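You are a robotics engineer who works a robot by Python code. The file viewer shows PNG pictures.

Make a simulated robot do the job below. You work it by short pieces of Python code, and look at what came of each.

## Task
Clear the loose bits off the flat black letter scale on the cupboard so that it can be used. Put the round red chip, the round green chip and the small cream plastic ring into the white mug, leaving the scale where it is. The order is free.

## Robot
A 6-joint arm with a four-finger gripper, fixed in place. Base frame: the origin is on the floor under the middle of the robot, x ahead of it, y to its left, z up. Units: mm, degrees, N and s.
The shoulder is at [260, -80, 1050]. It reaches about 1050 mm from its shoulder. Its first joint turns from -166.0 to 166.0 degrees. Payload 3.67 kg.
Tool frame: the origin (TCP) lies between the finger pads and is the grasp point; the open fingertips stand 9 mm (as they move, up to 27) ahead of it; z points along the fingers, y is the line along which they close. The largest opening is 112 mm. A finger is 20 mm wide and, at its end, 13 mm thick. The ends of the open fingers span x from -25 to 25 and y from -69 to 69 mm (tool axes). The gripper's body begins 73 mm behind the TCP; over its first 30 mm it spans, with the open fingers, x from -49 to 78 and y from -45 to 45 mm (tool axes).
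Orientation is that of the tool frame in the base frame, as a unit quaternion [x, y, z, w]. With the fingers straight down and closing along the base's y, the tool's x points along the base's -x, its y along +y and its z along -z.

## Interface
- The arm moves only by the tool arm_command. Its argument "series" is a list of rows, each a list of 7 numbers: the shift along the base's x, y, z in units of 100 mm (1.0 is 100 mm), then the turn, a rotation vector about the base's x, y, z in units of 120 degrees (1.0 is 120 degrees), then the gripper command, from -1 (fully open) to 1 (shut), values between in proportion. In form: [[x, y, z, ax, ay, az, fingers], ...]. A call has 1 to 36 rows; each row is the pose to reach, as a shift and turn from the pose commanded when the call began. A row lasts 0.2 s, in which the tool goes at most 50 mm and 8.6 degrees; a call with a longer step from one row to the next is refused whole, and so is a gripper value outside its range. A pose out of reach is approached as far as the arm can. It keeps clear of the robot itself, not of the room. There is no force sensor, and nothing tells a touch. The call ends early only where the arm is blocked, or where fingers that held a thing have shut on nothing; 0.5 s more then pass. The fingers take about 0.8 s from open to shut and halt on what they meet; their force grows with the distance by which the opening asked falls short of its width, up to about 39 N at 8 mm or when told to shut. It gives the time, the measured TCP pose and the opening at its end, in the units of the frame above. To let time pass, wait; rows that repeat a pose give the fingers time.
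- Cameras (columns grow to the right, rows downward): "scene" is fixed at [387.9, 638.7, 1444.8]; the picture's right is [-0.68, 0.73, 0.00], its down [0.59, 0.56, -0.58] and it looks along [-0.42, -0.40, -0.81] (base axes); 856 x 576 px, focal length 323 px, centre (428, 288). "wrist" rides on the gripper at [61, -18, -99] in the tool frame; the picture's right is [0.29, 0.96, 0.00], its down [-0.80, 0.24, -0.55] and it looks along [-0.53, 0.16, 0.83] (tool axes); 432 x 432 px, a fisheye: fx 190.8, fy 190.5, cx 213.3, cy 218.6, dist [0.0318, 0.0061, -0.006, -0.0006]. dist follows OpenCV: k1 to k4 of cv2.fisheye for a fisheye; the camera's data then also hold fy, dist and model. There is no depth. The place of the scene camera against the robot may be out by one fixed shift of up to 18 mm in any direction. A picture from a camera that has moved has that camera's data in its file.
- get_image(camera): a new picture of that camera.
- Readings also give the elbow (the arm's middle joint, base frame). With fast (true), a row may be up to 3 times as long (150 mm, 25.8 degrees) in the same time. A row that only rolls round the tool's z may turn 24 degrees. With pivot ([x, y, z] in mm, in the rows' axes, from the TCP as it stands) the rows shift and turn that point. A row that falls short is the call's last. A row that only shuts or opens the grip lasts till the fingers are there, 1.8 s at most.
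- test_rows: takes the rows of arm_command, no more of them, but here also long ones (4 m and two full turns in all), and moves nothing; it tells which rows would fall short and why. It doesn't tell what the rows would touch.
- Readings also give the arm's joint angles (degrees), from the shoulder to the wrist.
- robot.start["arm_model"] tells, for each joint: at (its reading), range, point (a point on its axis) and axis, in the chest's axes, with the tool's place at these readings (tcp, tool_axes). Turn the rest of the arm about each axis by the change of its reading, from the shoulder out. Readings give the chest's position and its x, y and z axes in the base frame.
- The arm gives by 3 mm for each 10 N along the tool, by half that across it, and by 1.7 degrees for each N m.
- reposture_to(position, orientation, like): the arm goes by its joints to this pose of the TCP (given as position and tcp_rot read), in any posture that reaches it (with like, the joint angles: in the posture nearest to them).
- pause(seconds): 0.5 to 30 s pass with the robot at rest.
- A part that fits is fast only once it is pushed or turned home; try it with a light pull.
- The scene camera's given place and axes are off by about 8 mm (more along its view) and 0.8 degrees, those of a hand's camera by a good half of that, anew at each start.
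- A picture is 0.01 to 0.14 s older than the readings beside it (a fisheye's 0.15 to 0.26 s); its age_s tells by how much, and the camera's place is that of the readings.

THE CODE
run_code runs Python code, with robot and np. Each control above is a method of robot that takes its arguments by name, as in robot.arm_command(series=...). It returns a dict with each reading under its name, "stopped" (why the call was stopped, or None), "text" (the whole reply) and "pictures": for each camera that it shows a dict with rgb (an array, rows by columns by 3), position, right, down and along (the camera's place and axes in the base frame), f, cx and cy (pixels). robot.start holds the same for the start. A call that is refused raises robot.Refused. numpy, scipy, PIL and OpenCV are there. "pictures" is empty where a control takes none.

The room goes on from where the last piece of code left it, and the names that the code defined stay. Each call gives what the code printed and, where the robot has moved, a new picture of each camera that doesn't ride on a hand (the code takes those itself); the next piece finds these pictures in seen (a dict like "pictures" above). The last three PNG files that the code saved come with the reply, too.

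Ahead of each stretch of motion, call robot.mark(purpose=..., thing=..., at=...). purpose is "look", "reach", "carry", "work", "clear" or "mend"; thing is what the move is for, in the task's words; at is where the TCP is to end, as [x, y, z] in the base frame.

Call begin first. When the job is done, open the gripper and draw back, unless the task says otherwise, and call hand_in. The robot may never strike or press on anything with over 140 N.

Request:
begin()

```text
The code runs in /workdir/runs/start0.
clock: 0.0
position: [57.8, 454.9, 1223.8]
tcp_rot: [-0.001, 1.0, 0.0, -0.001]
opening: 112.0
joint angles: [-117.8, 21.2, 0.0, 70.1, 0.0, 88.7, 117.7]
elbow: [169.4, 87.2, 1431.6]
chest position: [260.6, 1.4, 1049.0]
chest axes: [[1.0, 0.0004, -0.0008], [-0.0004, 1.0, -0.0009], [0.0008, 0.0009, 1.0]]
at 0 s; pictures: scene
```

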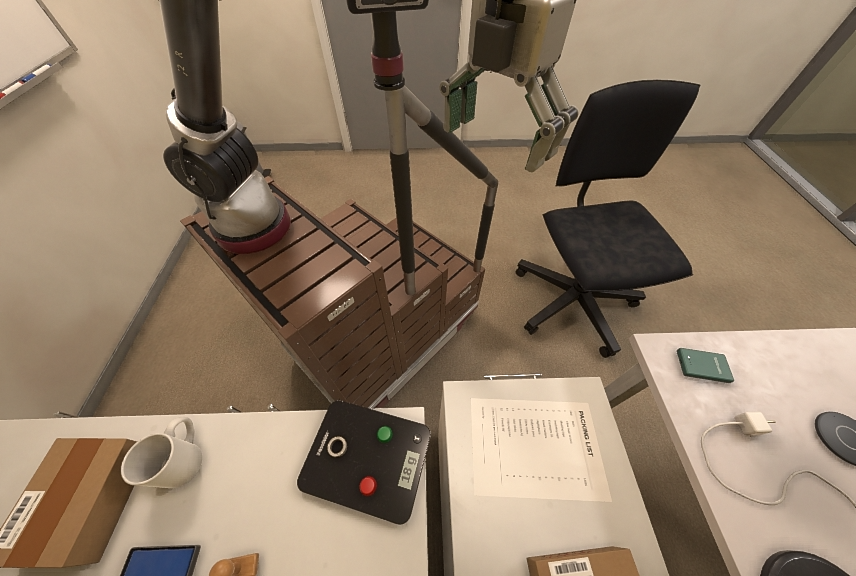

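```python
from PIL import Image
import cv2
s=robot.start
for k,v in s.items():
    if k!='pictures': print(k,v)
for k,v in s['pictures'].items():
    print(k,{a:b for a,b in v.items() if a!='rgb'})
sc=s['pictures']['scene']
im=Image.fromarray(sc['rgb'])
im.crop((100,370,460,576)).resize((1440,824),Image.LANCZOS).save('a.png')
w=robot.get_image(camera='wrist')
print(w['text'])
w0=w['pictures']['wrist']
print({a:b for a,b in w0.items() if a!='rgb'})
Image.fromarray(w0['rgb']).resize((864,864),Image.LANCZOS).save('b.png')
```

```text
stopped None
text clock: 0.0
position: [57.8, 454.9, 1223.8]
tcp_rot: [-0.001, 1.0, 0.0, -0.001]
opening: 112.0
joint angles: [-117.8, 21.2, 0.0, 70.1, 0.0, 88.7, 117.7]
elbow: [169.4, 87.2, 1431.6]
chest position: [260.6, 1.4, 1049.0]
chest axes: [[1.0, 0.0004, -0.0008], [-0.0004, 1.0, -0.0009], [0.0008, 0.0009, 1.0]]
clock 0.0
position [57.8, 454.9, 1223.8]
tcp_rot [-0.001, 1.0, 0.0, -0.001]
opening 112.0
joint angles [-117.8, 21.2, 0.0, 70.1, 0.0, 88.7, 117.7]
elbow [169.4, 87.2, 1431.6]
chest position [260.6, 1.4, 1049.0]
chest axes [[1.0, 0.0004, -0.0008], [-0.0004, 1.0, -0.0009], [0.0008, 0.0009, 1.0]]
arm_model {'at': [-117.77, 21.22, 0.0, 70.08, 0.02, 88.68, 117.72], 'range': [[-164.0, 164.0], [-84.0, 118.0], [0.0, 0.0], [2.0, 147.0], [-164.0, 164.0], [-115.0, 115.0], [-172.0, 172.0]], 'point': [[-0.7, -80.8, -149.1], [-0.8, -81.0, 0.9], [-22.4, -40.4, 119.5], [-90.0, 87.5, 381.7], [-146.5, 194.7, 419.1], [-204.6, 453.0, 413.5], [-204.5, 453.1, 343.5]], 'axis': [[0.0008, 0.0009, -1.0], [-0.8848, -0.4659, -0.0011], [0.0, 0.0, 0.0], [-0.8848, -0.4659, -0.0011], [-0.4658, 0.8846, -0.0222], [-0.8848, -0.4659, -0.0007], [0.0002, 0.0011, -1.0]], 'slides': [False, False, False, False, False, False, False], 'tcp': [-204.5, 453.2, 177.0], 'tool_axes':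 [[-1.0, -0.0009, -0.0002], [-0.0009, 1.0, 0.0011], [0.0002, 0.0011, -1.0]]}
scene {'position': array([ 387.9,  638.7, 1444.8]), 'right': array([-0.6835,  0.7299,  0.    ]), 'down': array([ 0.594 ,  0.5562, -0.5812]), 'along': array([-0.4242, -0.3973, -0.8137]), 'f': 323.2, 'cx': 428.0, 'cy': 288.0, 'age_s': 0.053}
wrist {'position': array([  -3.8,  437.6, 1324.7]), 'right': array([-2.901e-01,  9.570e-01, -4.000e-04]), 'down': array([0.798 , 0.242 , 0.5519]), 'along': array([ 0.5282,  0.1598, -0.8339]), 'f': 190.8, 'cx': 213.3, 'cy': 218.6, 'fy': 190.5, 'dist': array([ 0.0318,  0.0061, -0.006 , -0.0006]), 'model': 'fisheye', 'age_s': 0.162}
taken
{'position': array([  -3.8,  437.6, 1324.7]), 'right': array([-2.901e-01,  9.570e-01, -4.000e-04]), 'down': array([0.798 , 0.242 , 0.5519]), 'along': array([ 0.5282,  0.1598, -0.8339]), 'f': 190.8, 'cx': 213.3, 'cy': 218.6, 'fy': 190.5, 'dist': array([ 0.0318,  0.0061, -0.006 , -0.0006]), 'model': 'fisheye', 'age_s': 0.162}
at 0 s; pictures: a.png, b.png
```

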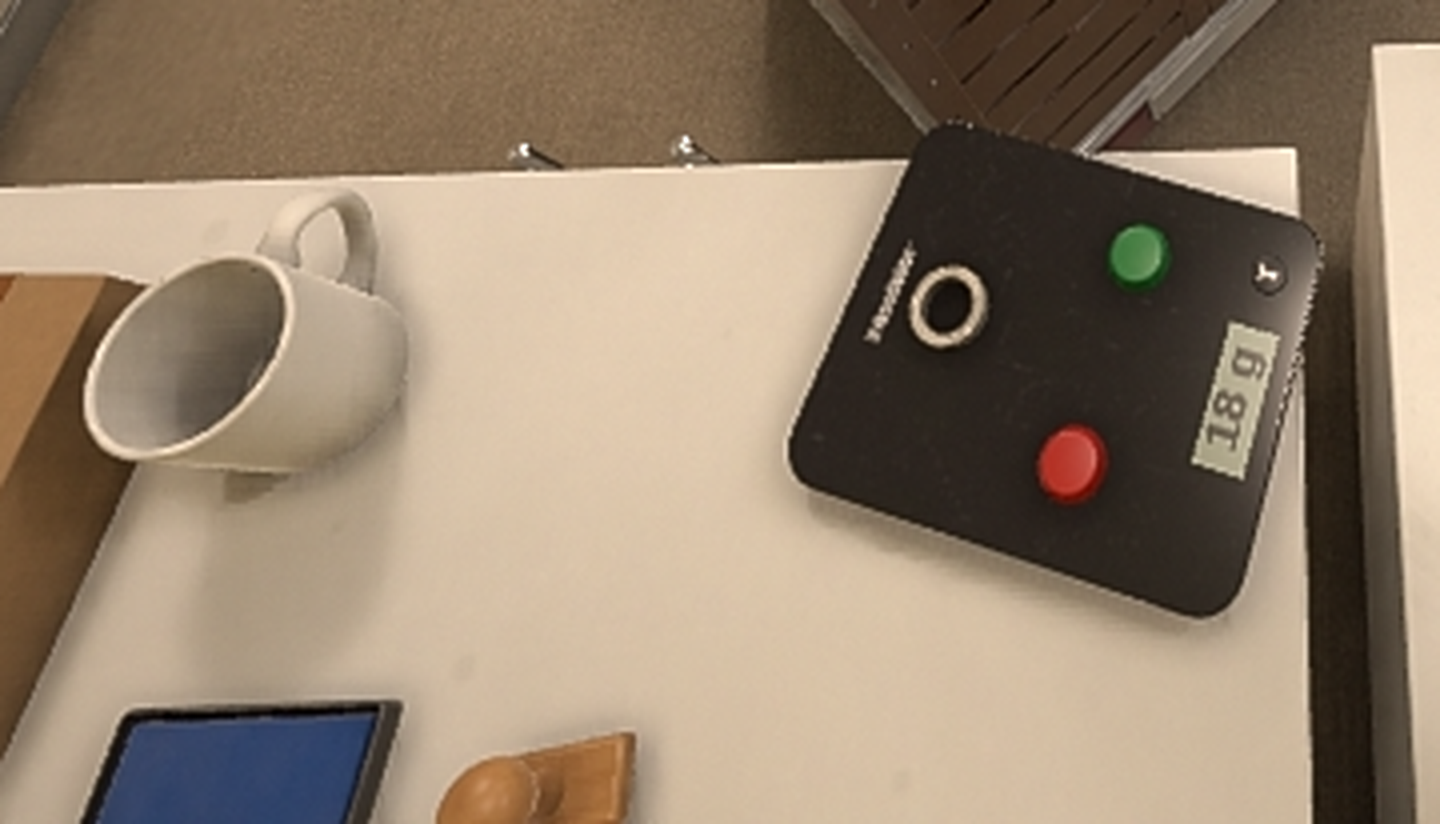

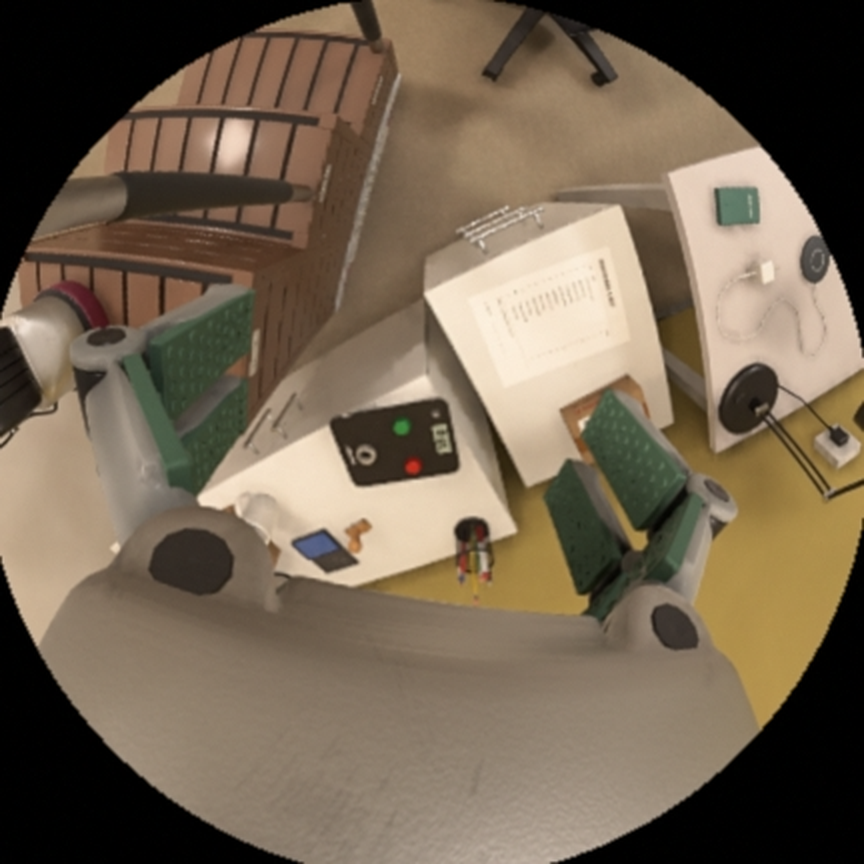

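```python
from scipy.spatial.transform import Rotation as R
def ray(c,u,v):
    if c.get('model')=='fisheye':
        K=np.array([[c['f'],0,c['cx']],[0,c['fy'],c['cy']],[0,0,1]])
        xd=(u-c['cx'])/c['f']; yd=(v-c['cy'])/c['fy']
        td=np.hypot(xd,yd); t=td; k=c['dist']
        for i in range(30):
            t=td/(1+k[0]*t**2+k[1]*t**4+k[2]*t**6+k[3]*t**8)
        d=np.array([np.sin(t)*xd/td,np.sin(t)*yd/td,np.cos(t)])
    else:
        d=np.array([(u-c['cx'])/c['f'],(v-c['cy'])/c['f'],1])
    d=d[0]*np.array(c['right'])+d[1]*np.array(c['down'])+d[2]*np.array(c['along'])
    return np.array(c['position'],float),d/np.linalg.norm(d)
def proj(c,P):
    d=np.array(P,float)-c['position']
    x,y,z=d@c['right'],d@c['down'],d@c['along']
    if c.get('model')=='fisheye':
        r=np.hypot(x,y); t=np.arctan2(r,z); k=c['dist']
        td=t*(1+k[0]*t**2+k[1]*t**4+k[2]*t**6+k[3]*t**8)
        return np.array([c['cx']+c['f']*td*x/r,c['cy']+c['fy']*td*y/r]).T
    return np.array([c['cx']+c['f']*x/z,c['cy']+c['f']*y/z]).T
def tri(rs):
    A=np.zeros((3,3));b=np.zeros(3)
    for o,d in rs:
        M=np.eye(3)-np.outer(d,d);A+=M;b+=M@o
    P=np.linalg.solve(A,b)
    return P,[round(float(np.linalg.norm(np.cross(P-o,d))),1) for o,d in rs]
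def atz(c,u,v,z):
    o,d=ray(c,u,v); return o+d*(z-o[2])/d[2]
def crop(c,box,k,name):
    Image.fromarray(c['rgb']).crop(box).resize(((box[2]-box[0])*k,(box[3]-box[1])*k),Image.BICUBIC).save(name)
crop(w0,(100,180,270,310),8,'a.png')
crop(sc,(285,390,445,535),8,'b.png')
crop(sc,(105,405,225,505),10,'c.png')
```

```text
at 0 s; pictures: a.png, b.png, c.png
```

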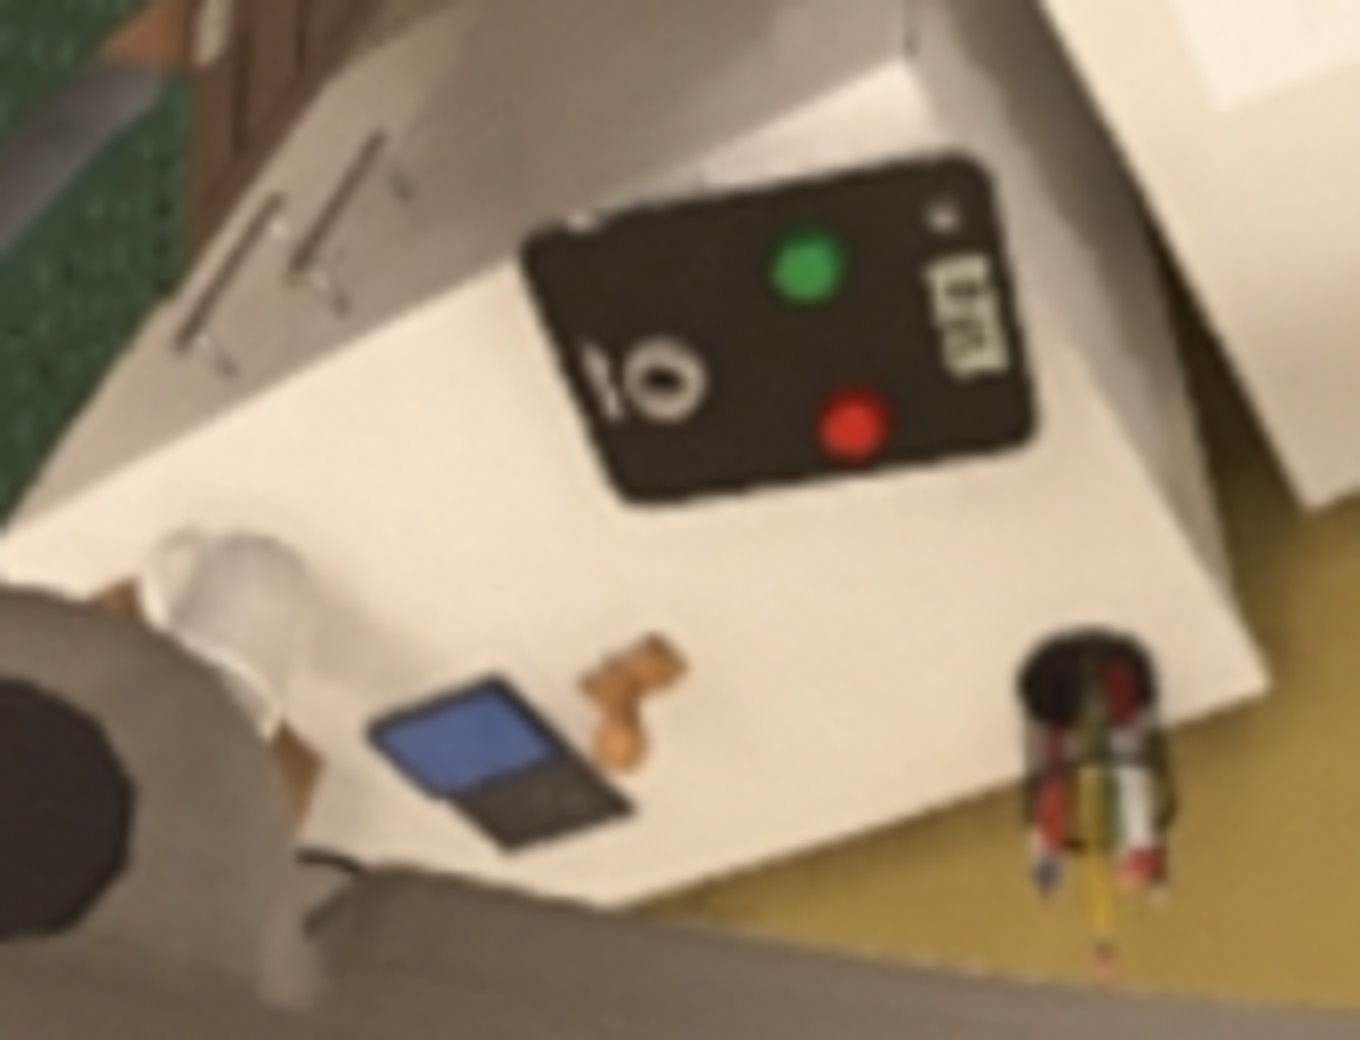

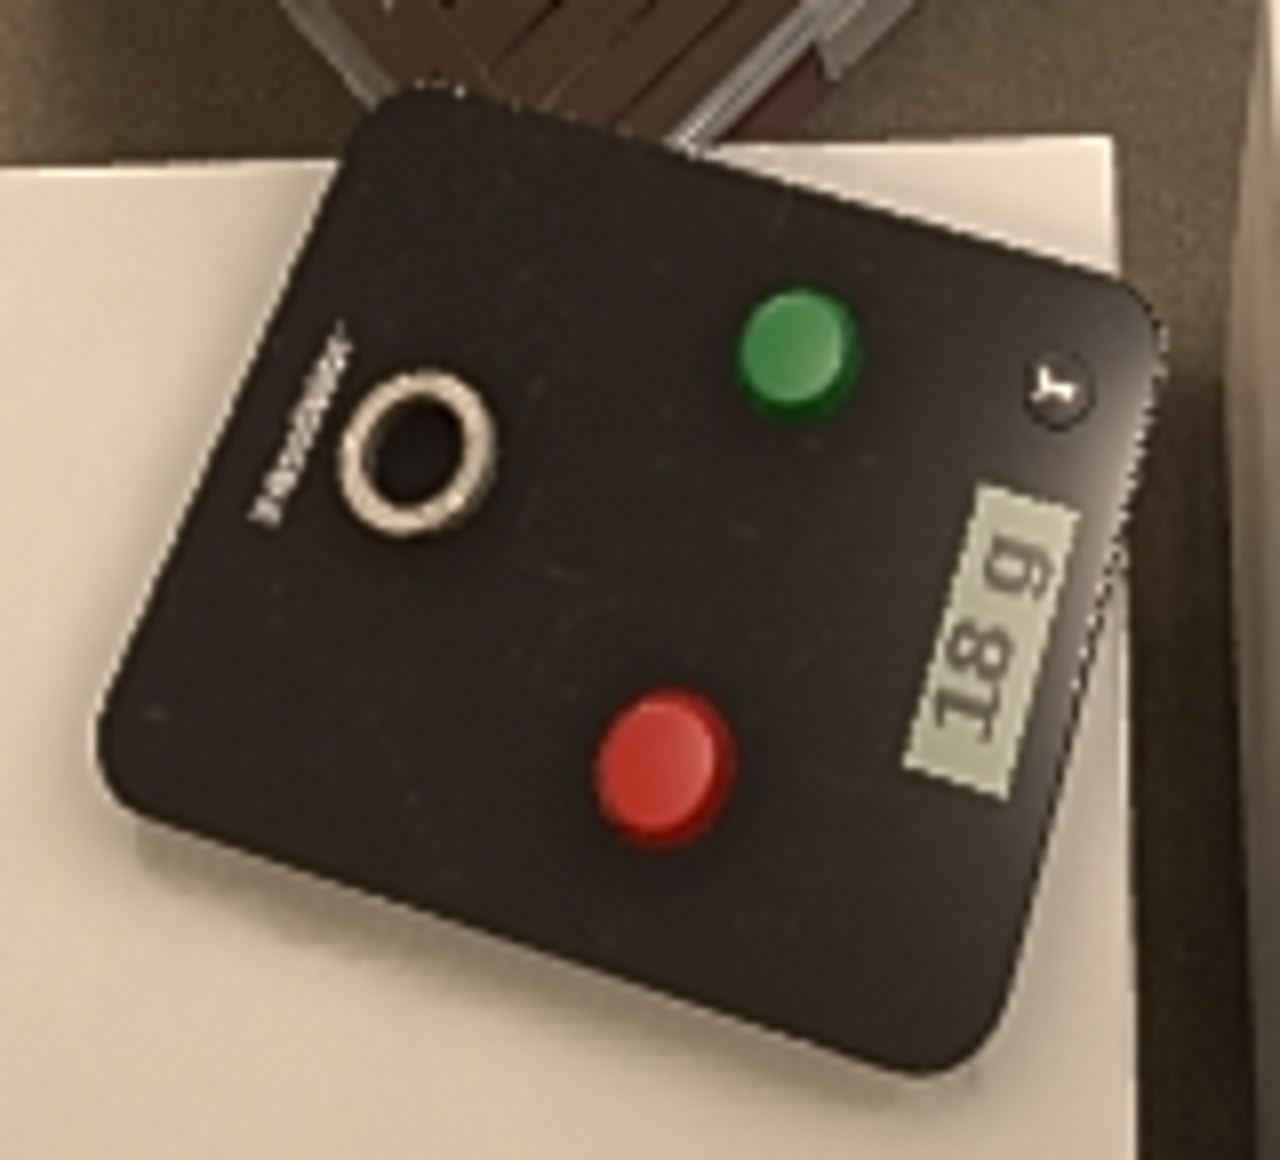

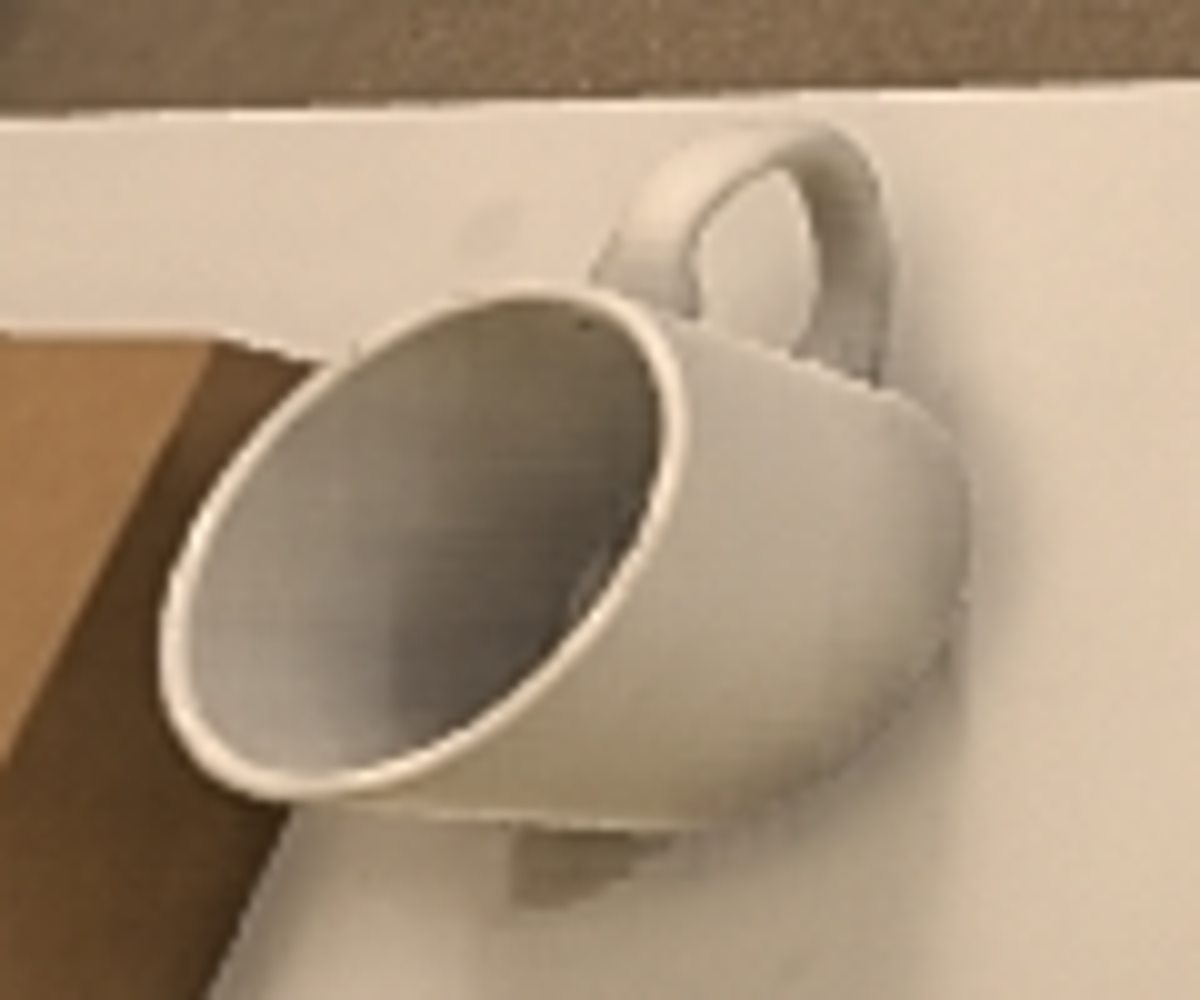

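```python
def W0(x,y): return (100+x/8-.5,180+y/8-.5)
def S(x,y): return (285+x/8-.5,390+y/8-.5)
pairs={'green':(W0(806,269),S(795,348)),'red':(W0(853,430),S(660,763)),'ring':(W0(664,380),S(417,452)),'T':(W0(942,216),S(1055,386)),
'corner':(W0(905,60),S(1112,137)),'d1':(W0(925,265),S(982,483)),'d2':(W0(984,255),S(1081,511)),'d3':(W0(1006,368),S(1006,801)),'d4':(W0(951,378),S(903,765)),
'ink1':(W0(497,672),(100+402/4-.5,370+700/4-.5)),'ink2':(W0(364,730),(100+125/4-.5,370+710/4-.5))}
for k,(a,b) in pairs.items():
    P,e=tri([ray(w0,*a),ray(sc,*b)]);print(k,P.round(1),e)
```

```text
green [344.4 489.  767.2] [6.8, 6.8]
red [423.3 531.6 767.6] [7.4, 7.4]
ring [421.4 441.2 767.5] [7.5, 7.5]
T [306.3 539.2 758.8] [6.2, 6.2]
corner [249.8 505.  739.1] [6.7, 6.7]
d1 [333.7 540.5 755.6] [5.7, 5.7]
d2 [321.3 562.9 756.1] [6.5, 6.5]
d3 [375.5 591.5 756.9] [6.4, 6.4]
d4 [386.9 569.2 758.4] [5.9, 5.9]
ink1 [675.  388.  742.6] [8.6, 8.6]
ink2 [750.2 312.8 751.4] [11.2, 11.2]
at 0 s; pictures: none, as the robot has not moved
```

```python
cmd={'p':np.array(s['position'],float),'R':R.from_quat(s['tcp_rot']),'w':112.0}
def Rdown(yaw): return R.from_euler('z',yaw,degrees=True)*R.from_quat([0,1,0,0])
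def gv(w): return float(np.clip(1-2*w/112,-1,1))
def smooth_path(pts,rad=40):
    pts=[np.array(p,float) for p in pts]; out=[pts[0]]
    for i in range(1,len(pts)-1):
        a,b,c=pts[i-1:i+2]
        la,lc=np.linalg.norm(a-b),np.linalg.norm(c-b)
        ra=min(rad,la*(0.5 if i>1 else 0.6)); rc=min(rad,lc*(0.5 if i<len(pts)-2 else 0.6))
        A=b+(a-b)/la*ra; C=b+(c-b)/lc*rc
        for t in np.linspace(0,1,15): out.append((1-t)**2*A+2*t*(1-t)*b+t*t*C)
    out.append(pts[-1]); return np.array(out)
def plan(way,Rt=None,w=None,step=35,nmin=3,rad=40,rr=(0,1),wr=(0,1)):
    P=smooth_path([cmd['p']]+list(way),rad)
    L=np.r_[0,np.cumsum(np.linalg.norm(np.diff(P,axis=0),axis=1))]
    Rt=cmd['R'] if Rt is None else Rt; w=cmd['w'] if w is None else w
    rv=(Rt*cmd['R'].inv()).as_rotvec(degrees=True)
    n=int(max(nmin,np.ceil(L[-1]*1.5/step),np.ceil(np.linalg.norm(rv)*1.5/8/(rr[1]-rr[0]))))
    rows=[]
    for i in range(1,n+1):
        t=i/n; u=3*t*t-2*t**3
        p=np.array([np.interp(u*L[-1],L,P[:,j]) for j in range(3)])
        ur=np.clip((u-rr[0])/(rr[1]-rr[0]),0,1); uw=np.clip((u-wr[0])/(wr[1]-wr[0]),0,1)
        rows.append([*map(float,(p-cmd['p'])/100),*map(float,rv*ur/120),gv(cmd['w']+(w-cmd['w'])*uw)])
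    return rows,P[-1],Rt,w
def go(way,Rt=None,w=None,**k):
    rows,p,Rt,w=plan(way,Rt,w,**k)
    r=robot.arm_command(series=rows)
    cmd.update(p=p,R=Rt,w=w); print(len(rows),'rows; stopped:',r['stopped']); print(r['text'])
    return r
def grip(w,n=1):
    r=robot.arm_command(series=[[0,0,0,0,0,0,gv(w)]]*n); cmd['w']=w
    print('stopped:',r['stopped']); print(r['text']); return r
def wpic(name='w.png'):
    c=robot.get_image(camera='wrist')['pictures']['wrist']
    Image.fromarray(c['rgb']).resize((1296,1296),Image.BICUBIC).save(name); return c
tgt=[344,489,865]
way=[[325,487,930],tgt]
rows,*_=plan(way,Rdown(-35),56,step=45,rad=80)
print(robot.test_rows(series=rows)['text'])
robot.mark(purpose='reach',thing='round green chip',at=tgt)
r1=go(way,Rdown(-35),56,step=45,rad=80)
w1=wpic()
print({a:b for a,b in w1.items() if a!='rgb'})
```

```text
every row is in reach
16 rows; stopped: None
clock: 4.5
position: [342.0, 489.1, 865.8]
tcp_rot: [0.299, 0.954, 0.001, -0.001]
opening: 55.4
joint angles: [-88.8, 37.6, 0.0, 101.2, -0.1, 41.0, 123.6]
elbow: [266.8, 212.0, 1356.8]
joints allow a turn about the tool's z of: [40.0, -290.0]
chest position: [260.9, 1.6, 1049.0]
chest axes: [[1.0, 0.0, -0.0011], [0.0, 1.0, -0.0012], [0.0011, 0.0012, 1.0]]
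{'position': array([281.3, 508.4, 966. ]), 'right': array([0.3107, 0.9505, 0.0017]), 'down': array([ 0.7909, -0.2595,  0.5542]), 'along': array([ 0.5272, -0.1708, -0.8324]), 'f': 190.8, 'cx': 213.3, 'cy': 218.6, 'fy': 190.5, 'dist': array([ 0.0318,  0.0061, -0.006 , -0.0006]), 'model': 'fisheye', 'age_s': 0.171}
at 4 s; pictures: scene, w.png
```

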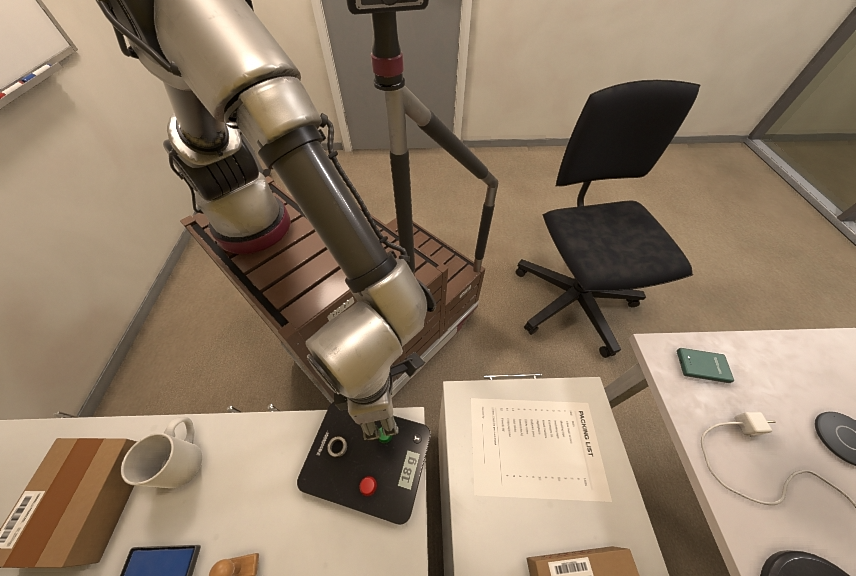

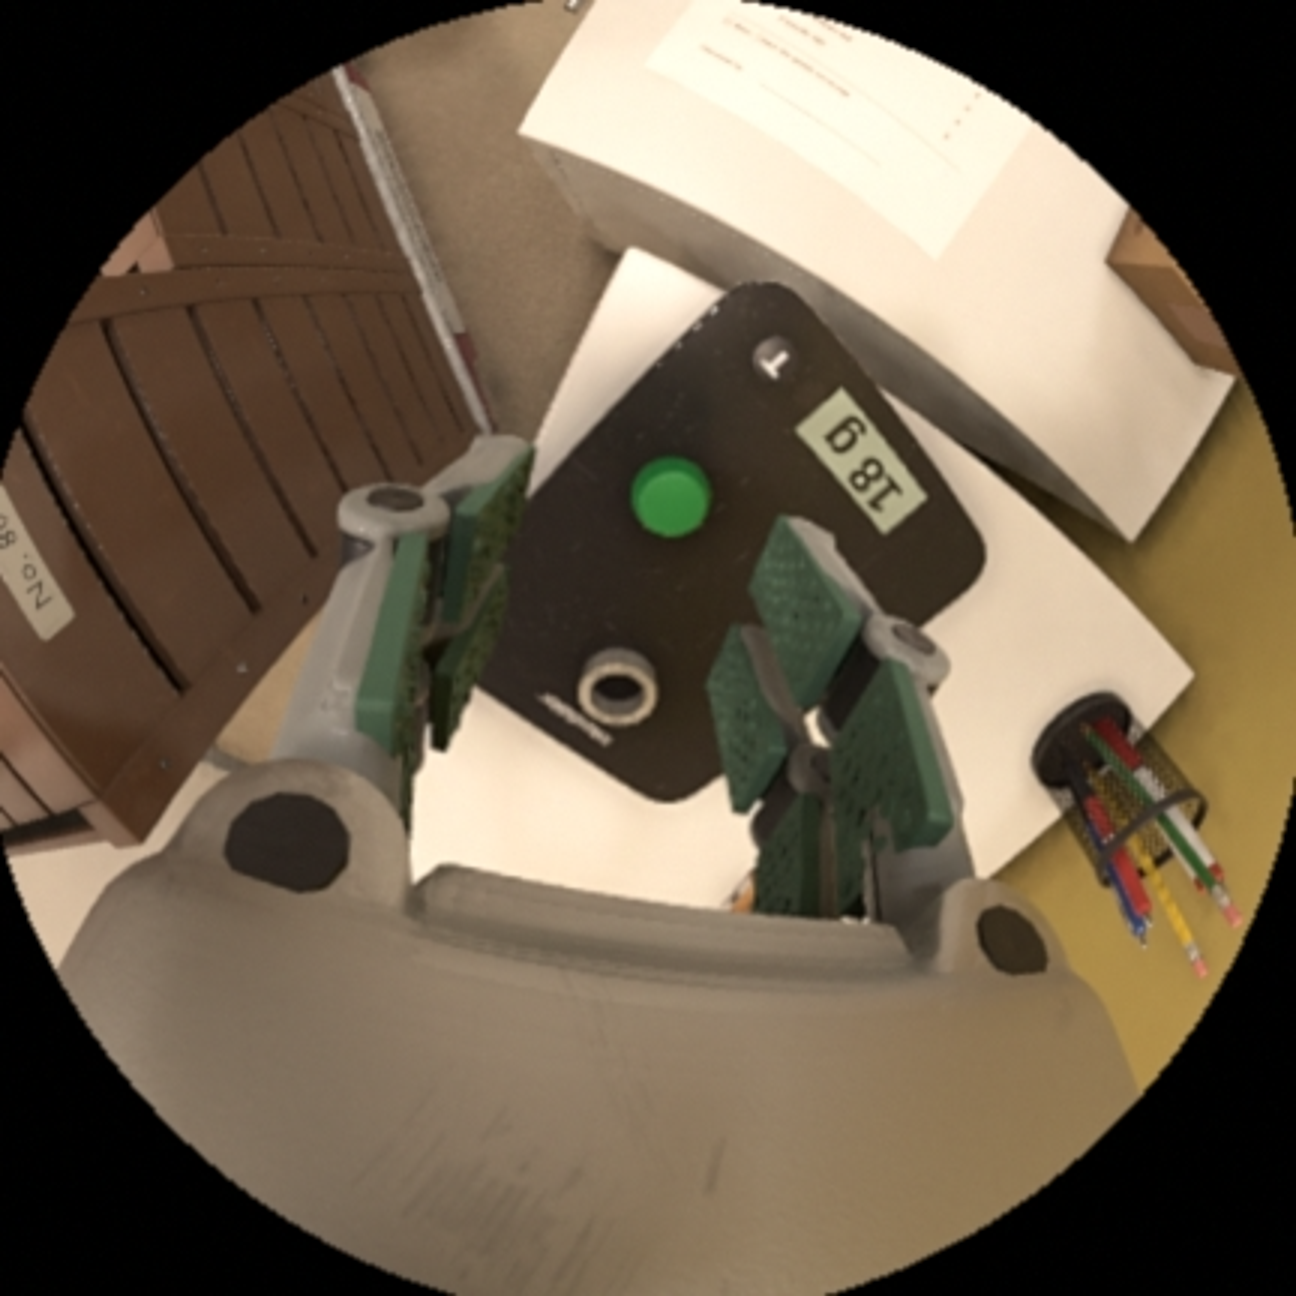

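```python
s1=seen['scene']
crop(w1,(190,70,340,200),9,'a.png')
crop(w1,(130,135,300,285),8,'b.png')
crop(s1,(325,385,425,465),12,'c.png')
```

```text
at 4 s; pictures: a.png, b.png, c.png
```

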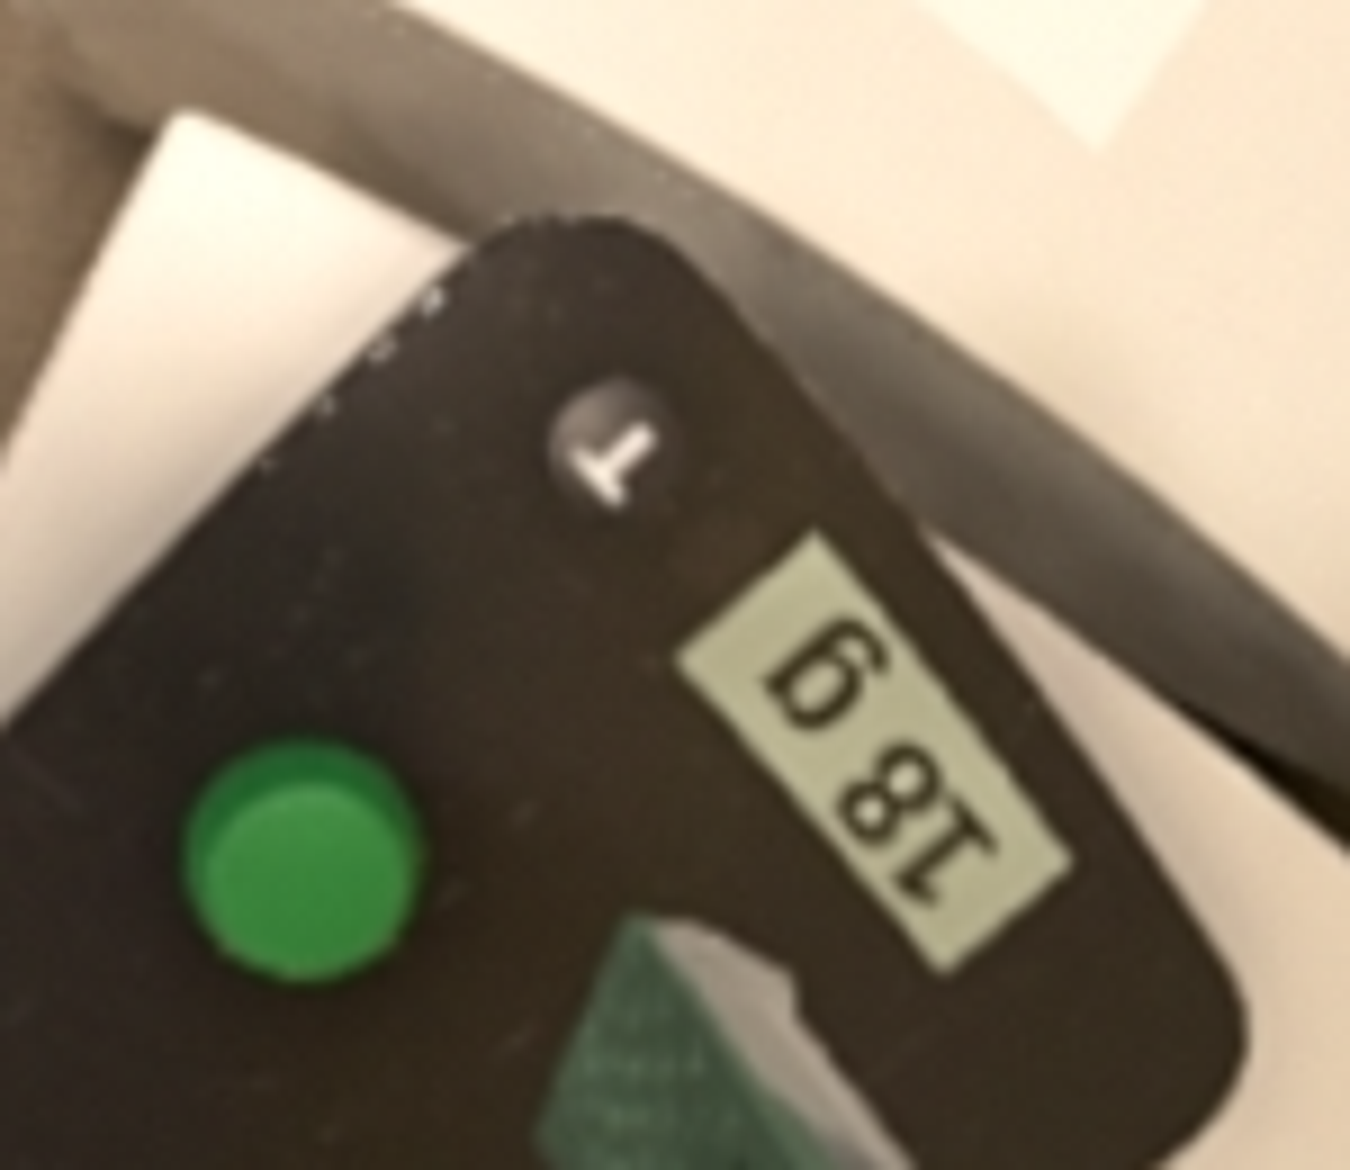

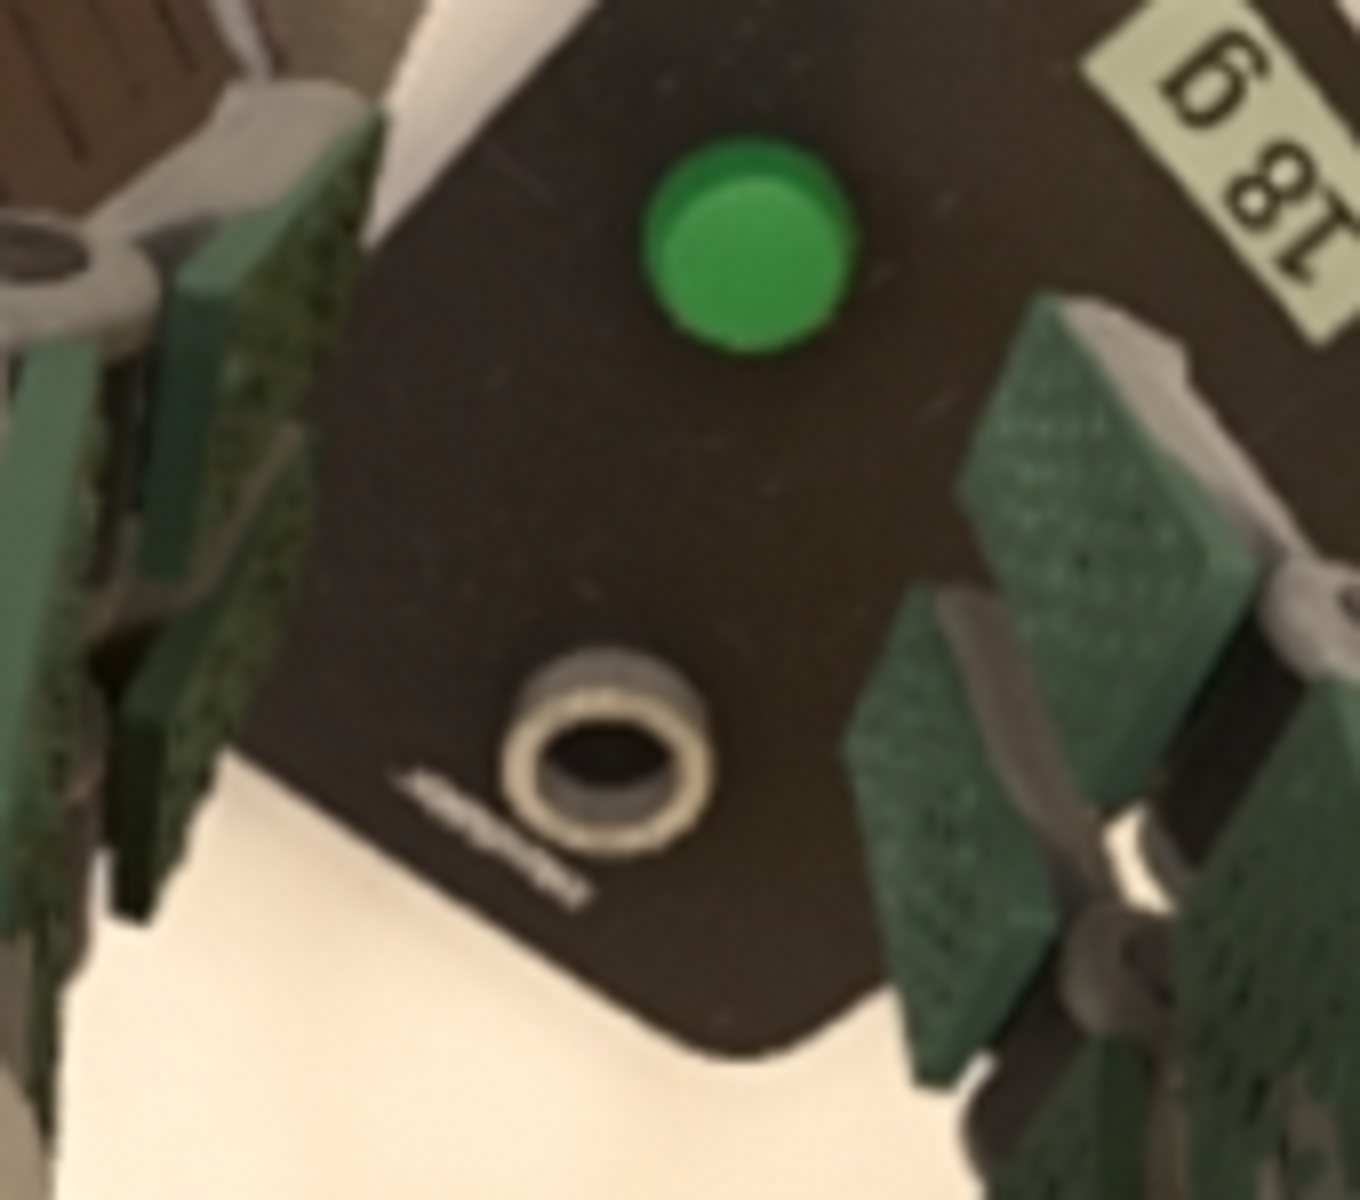

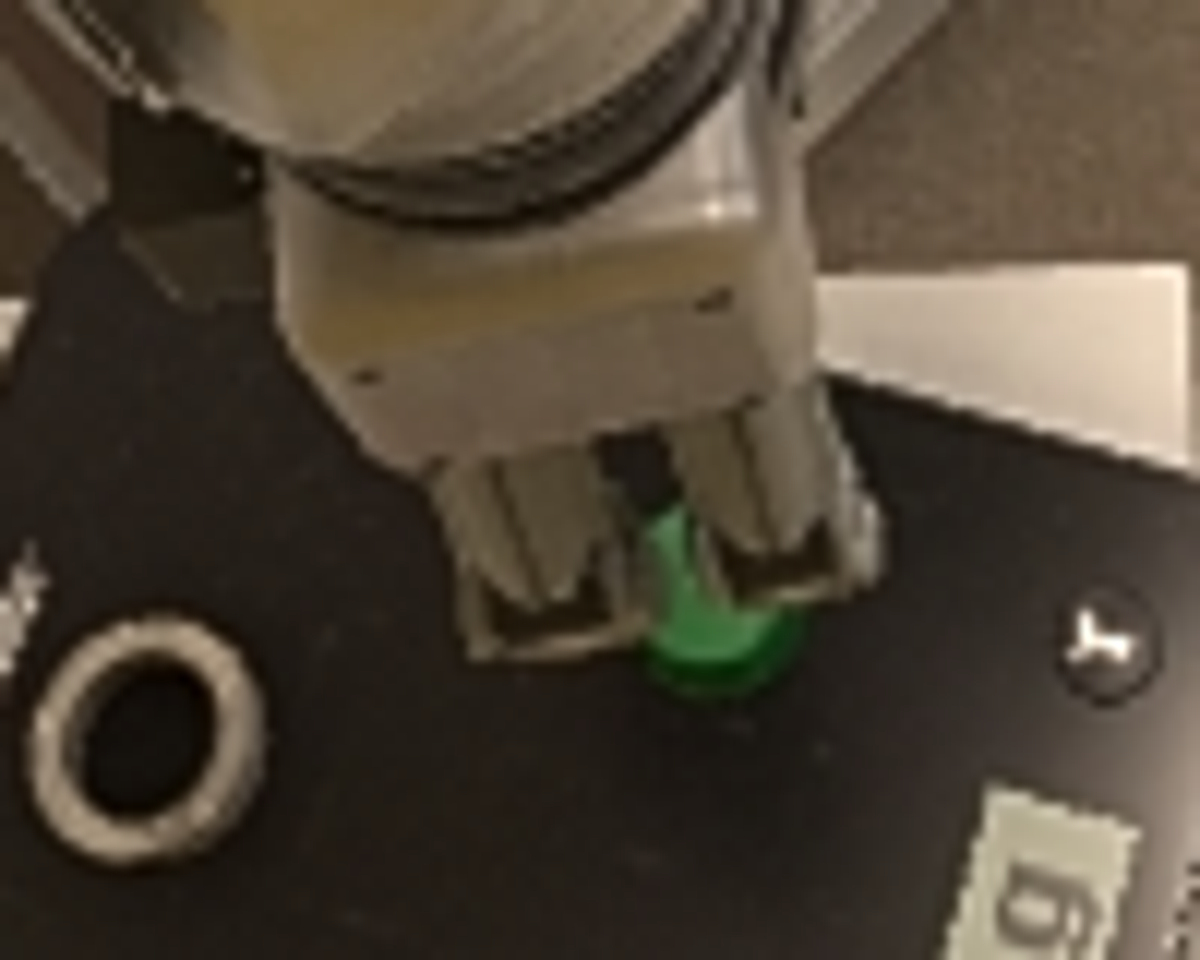

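```python
crop(sc,(430,50,590,180),8,'a.png')
crop(w0,(50,130,150,250),9,'b.png')
crop(w0,(260,185,360,305),9,'c.png')
```

```text
at 4 s; pictures: a.png, b.png, c.png
```

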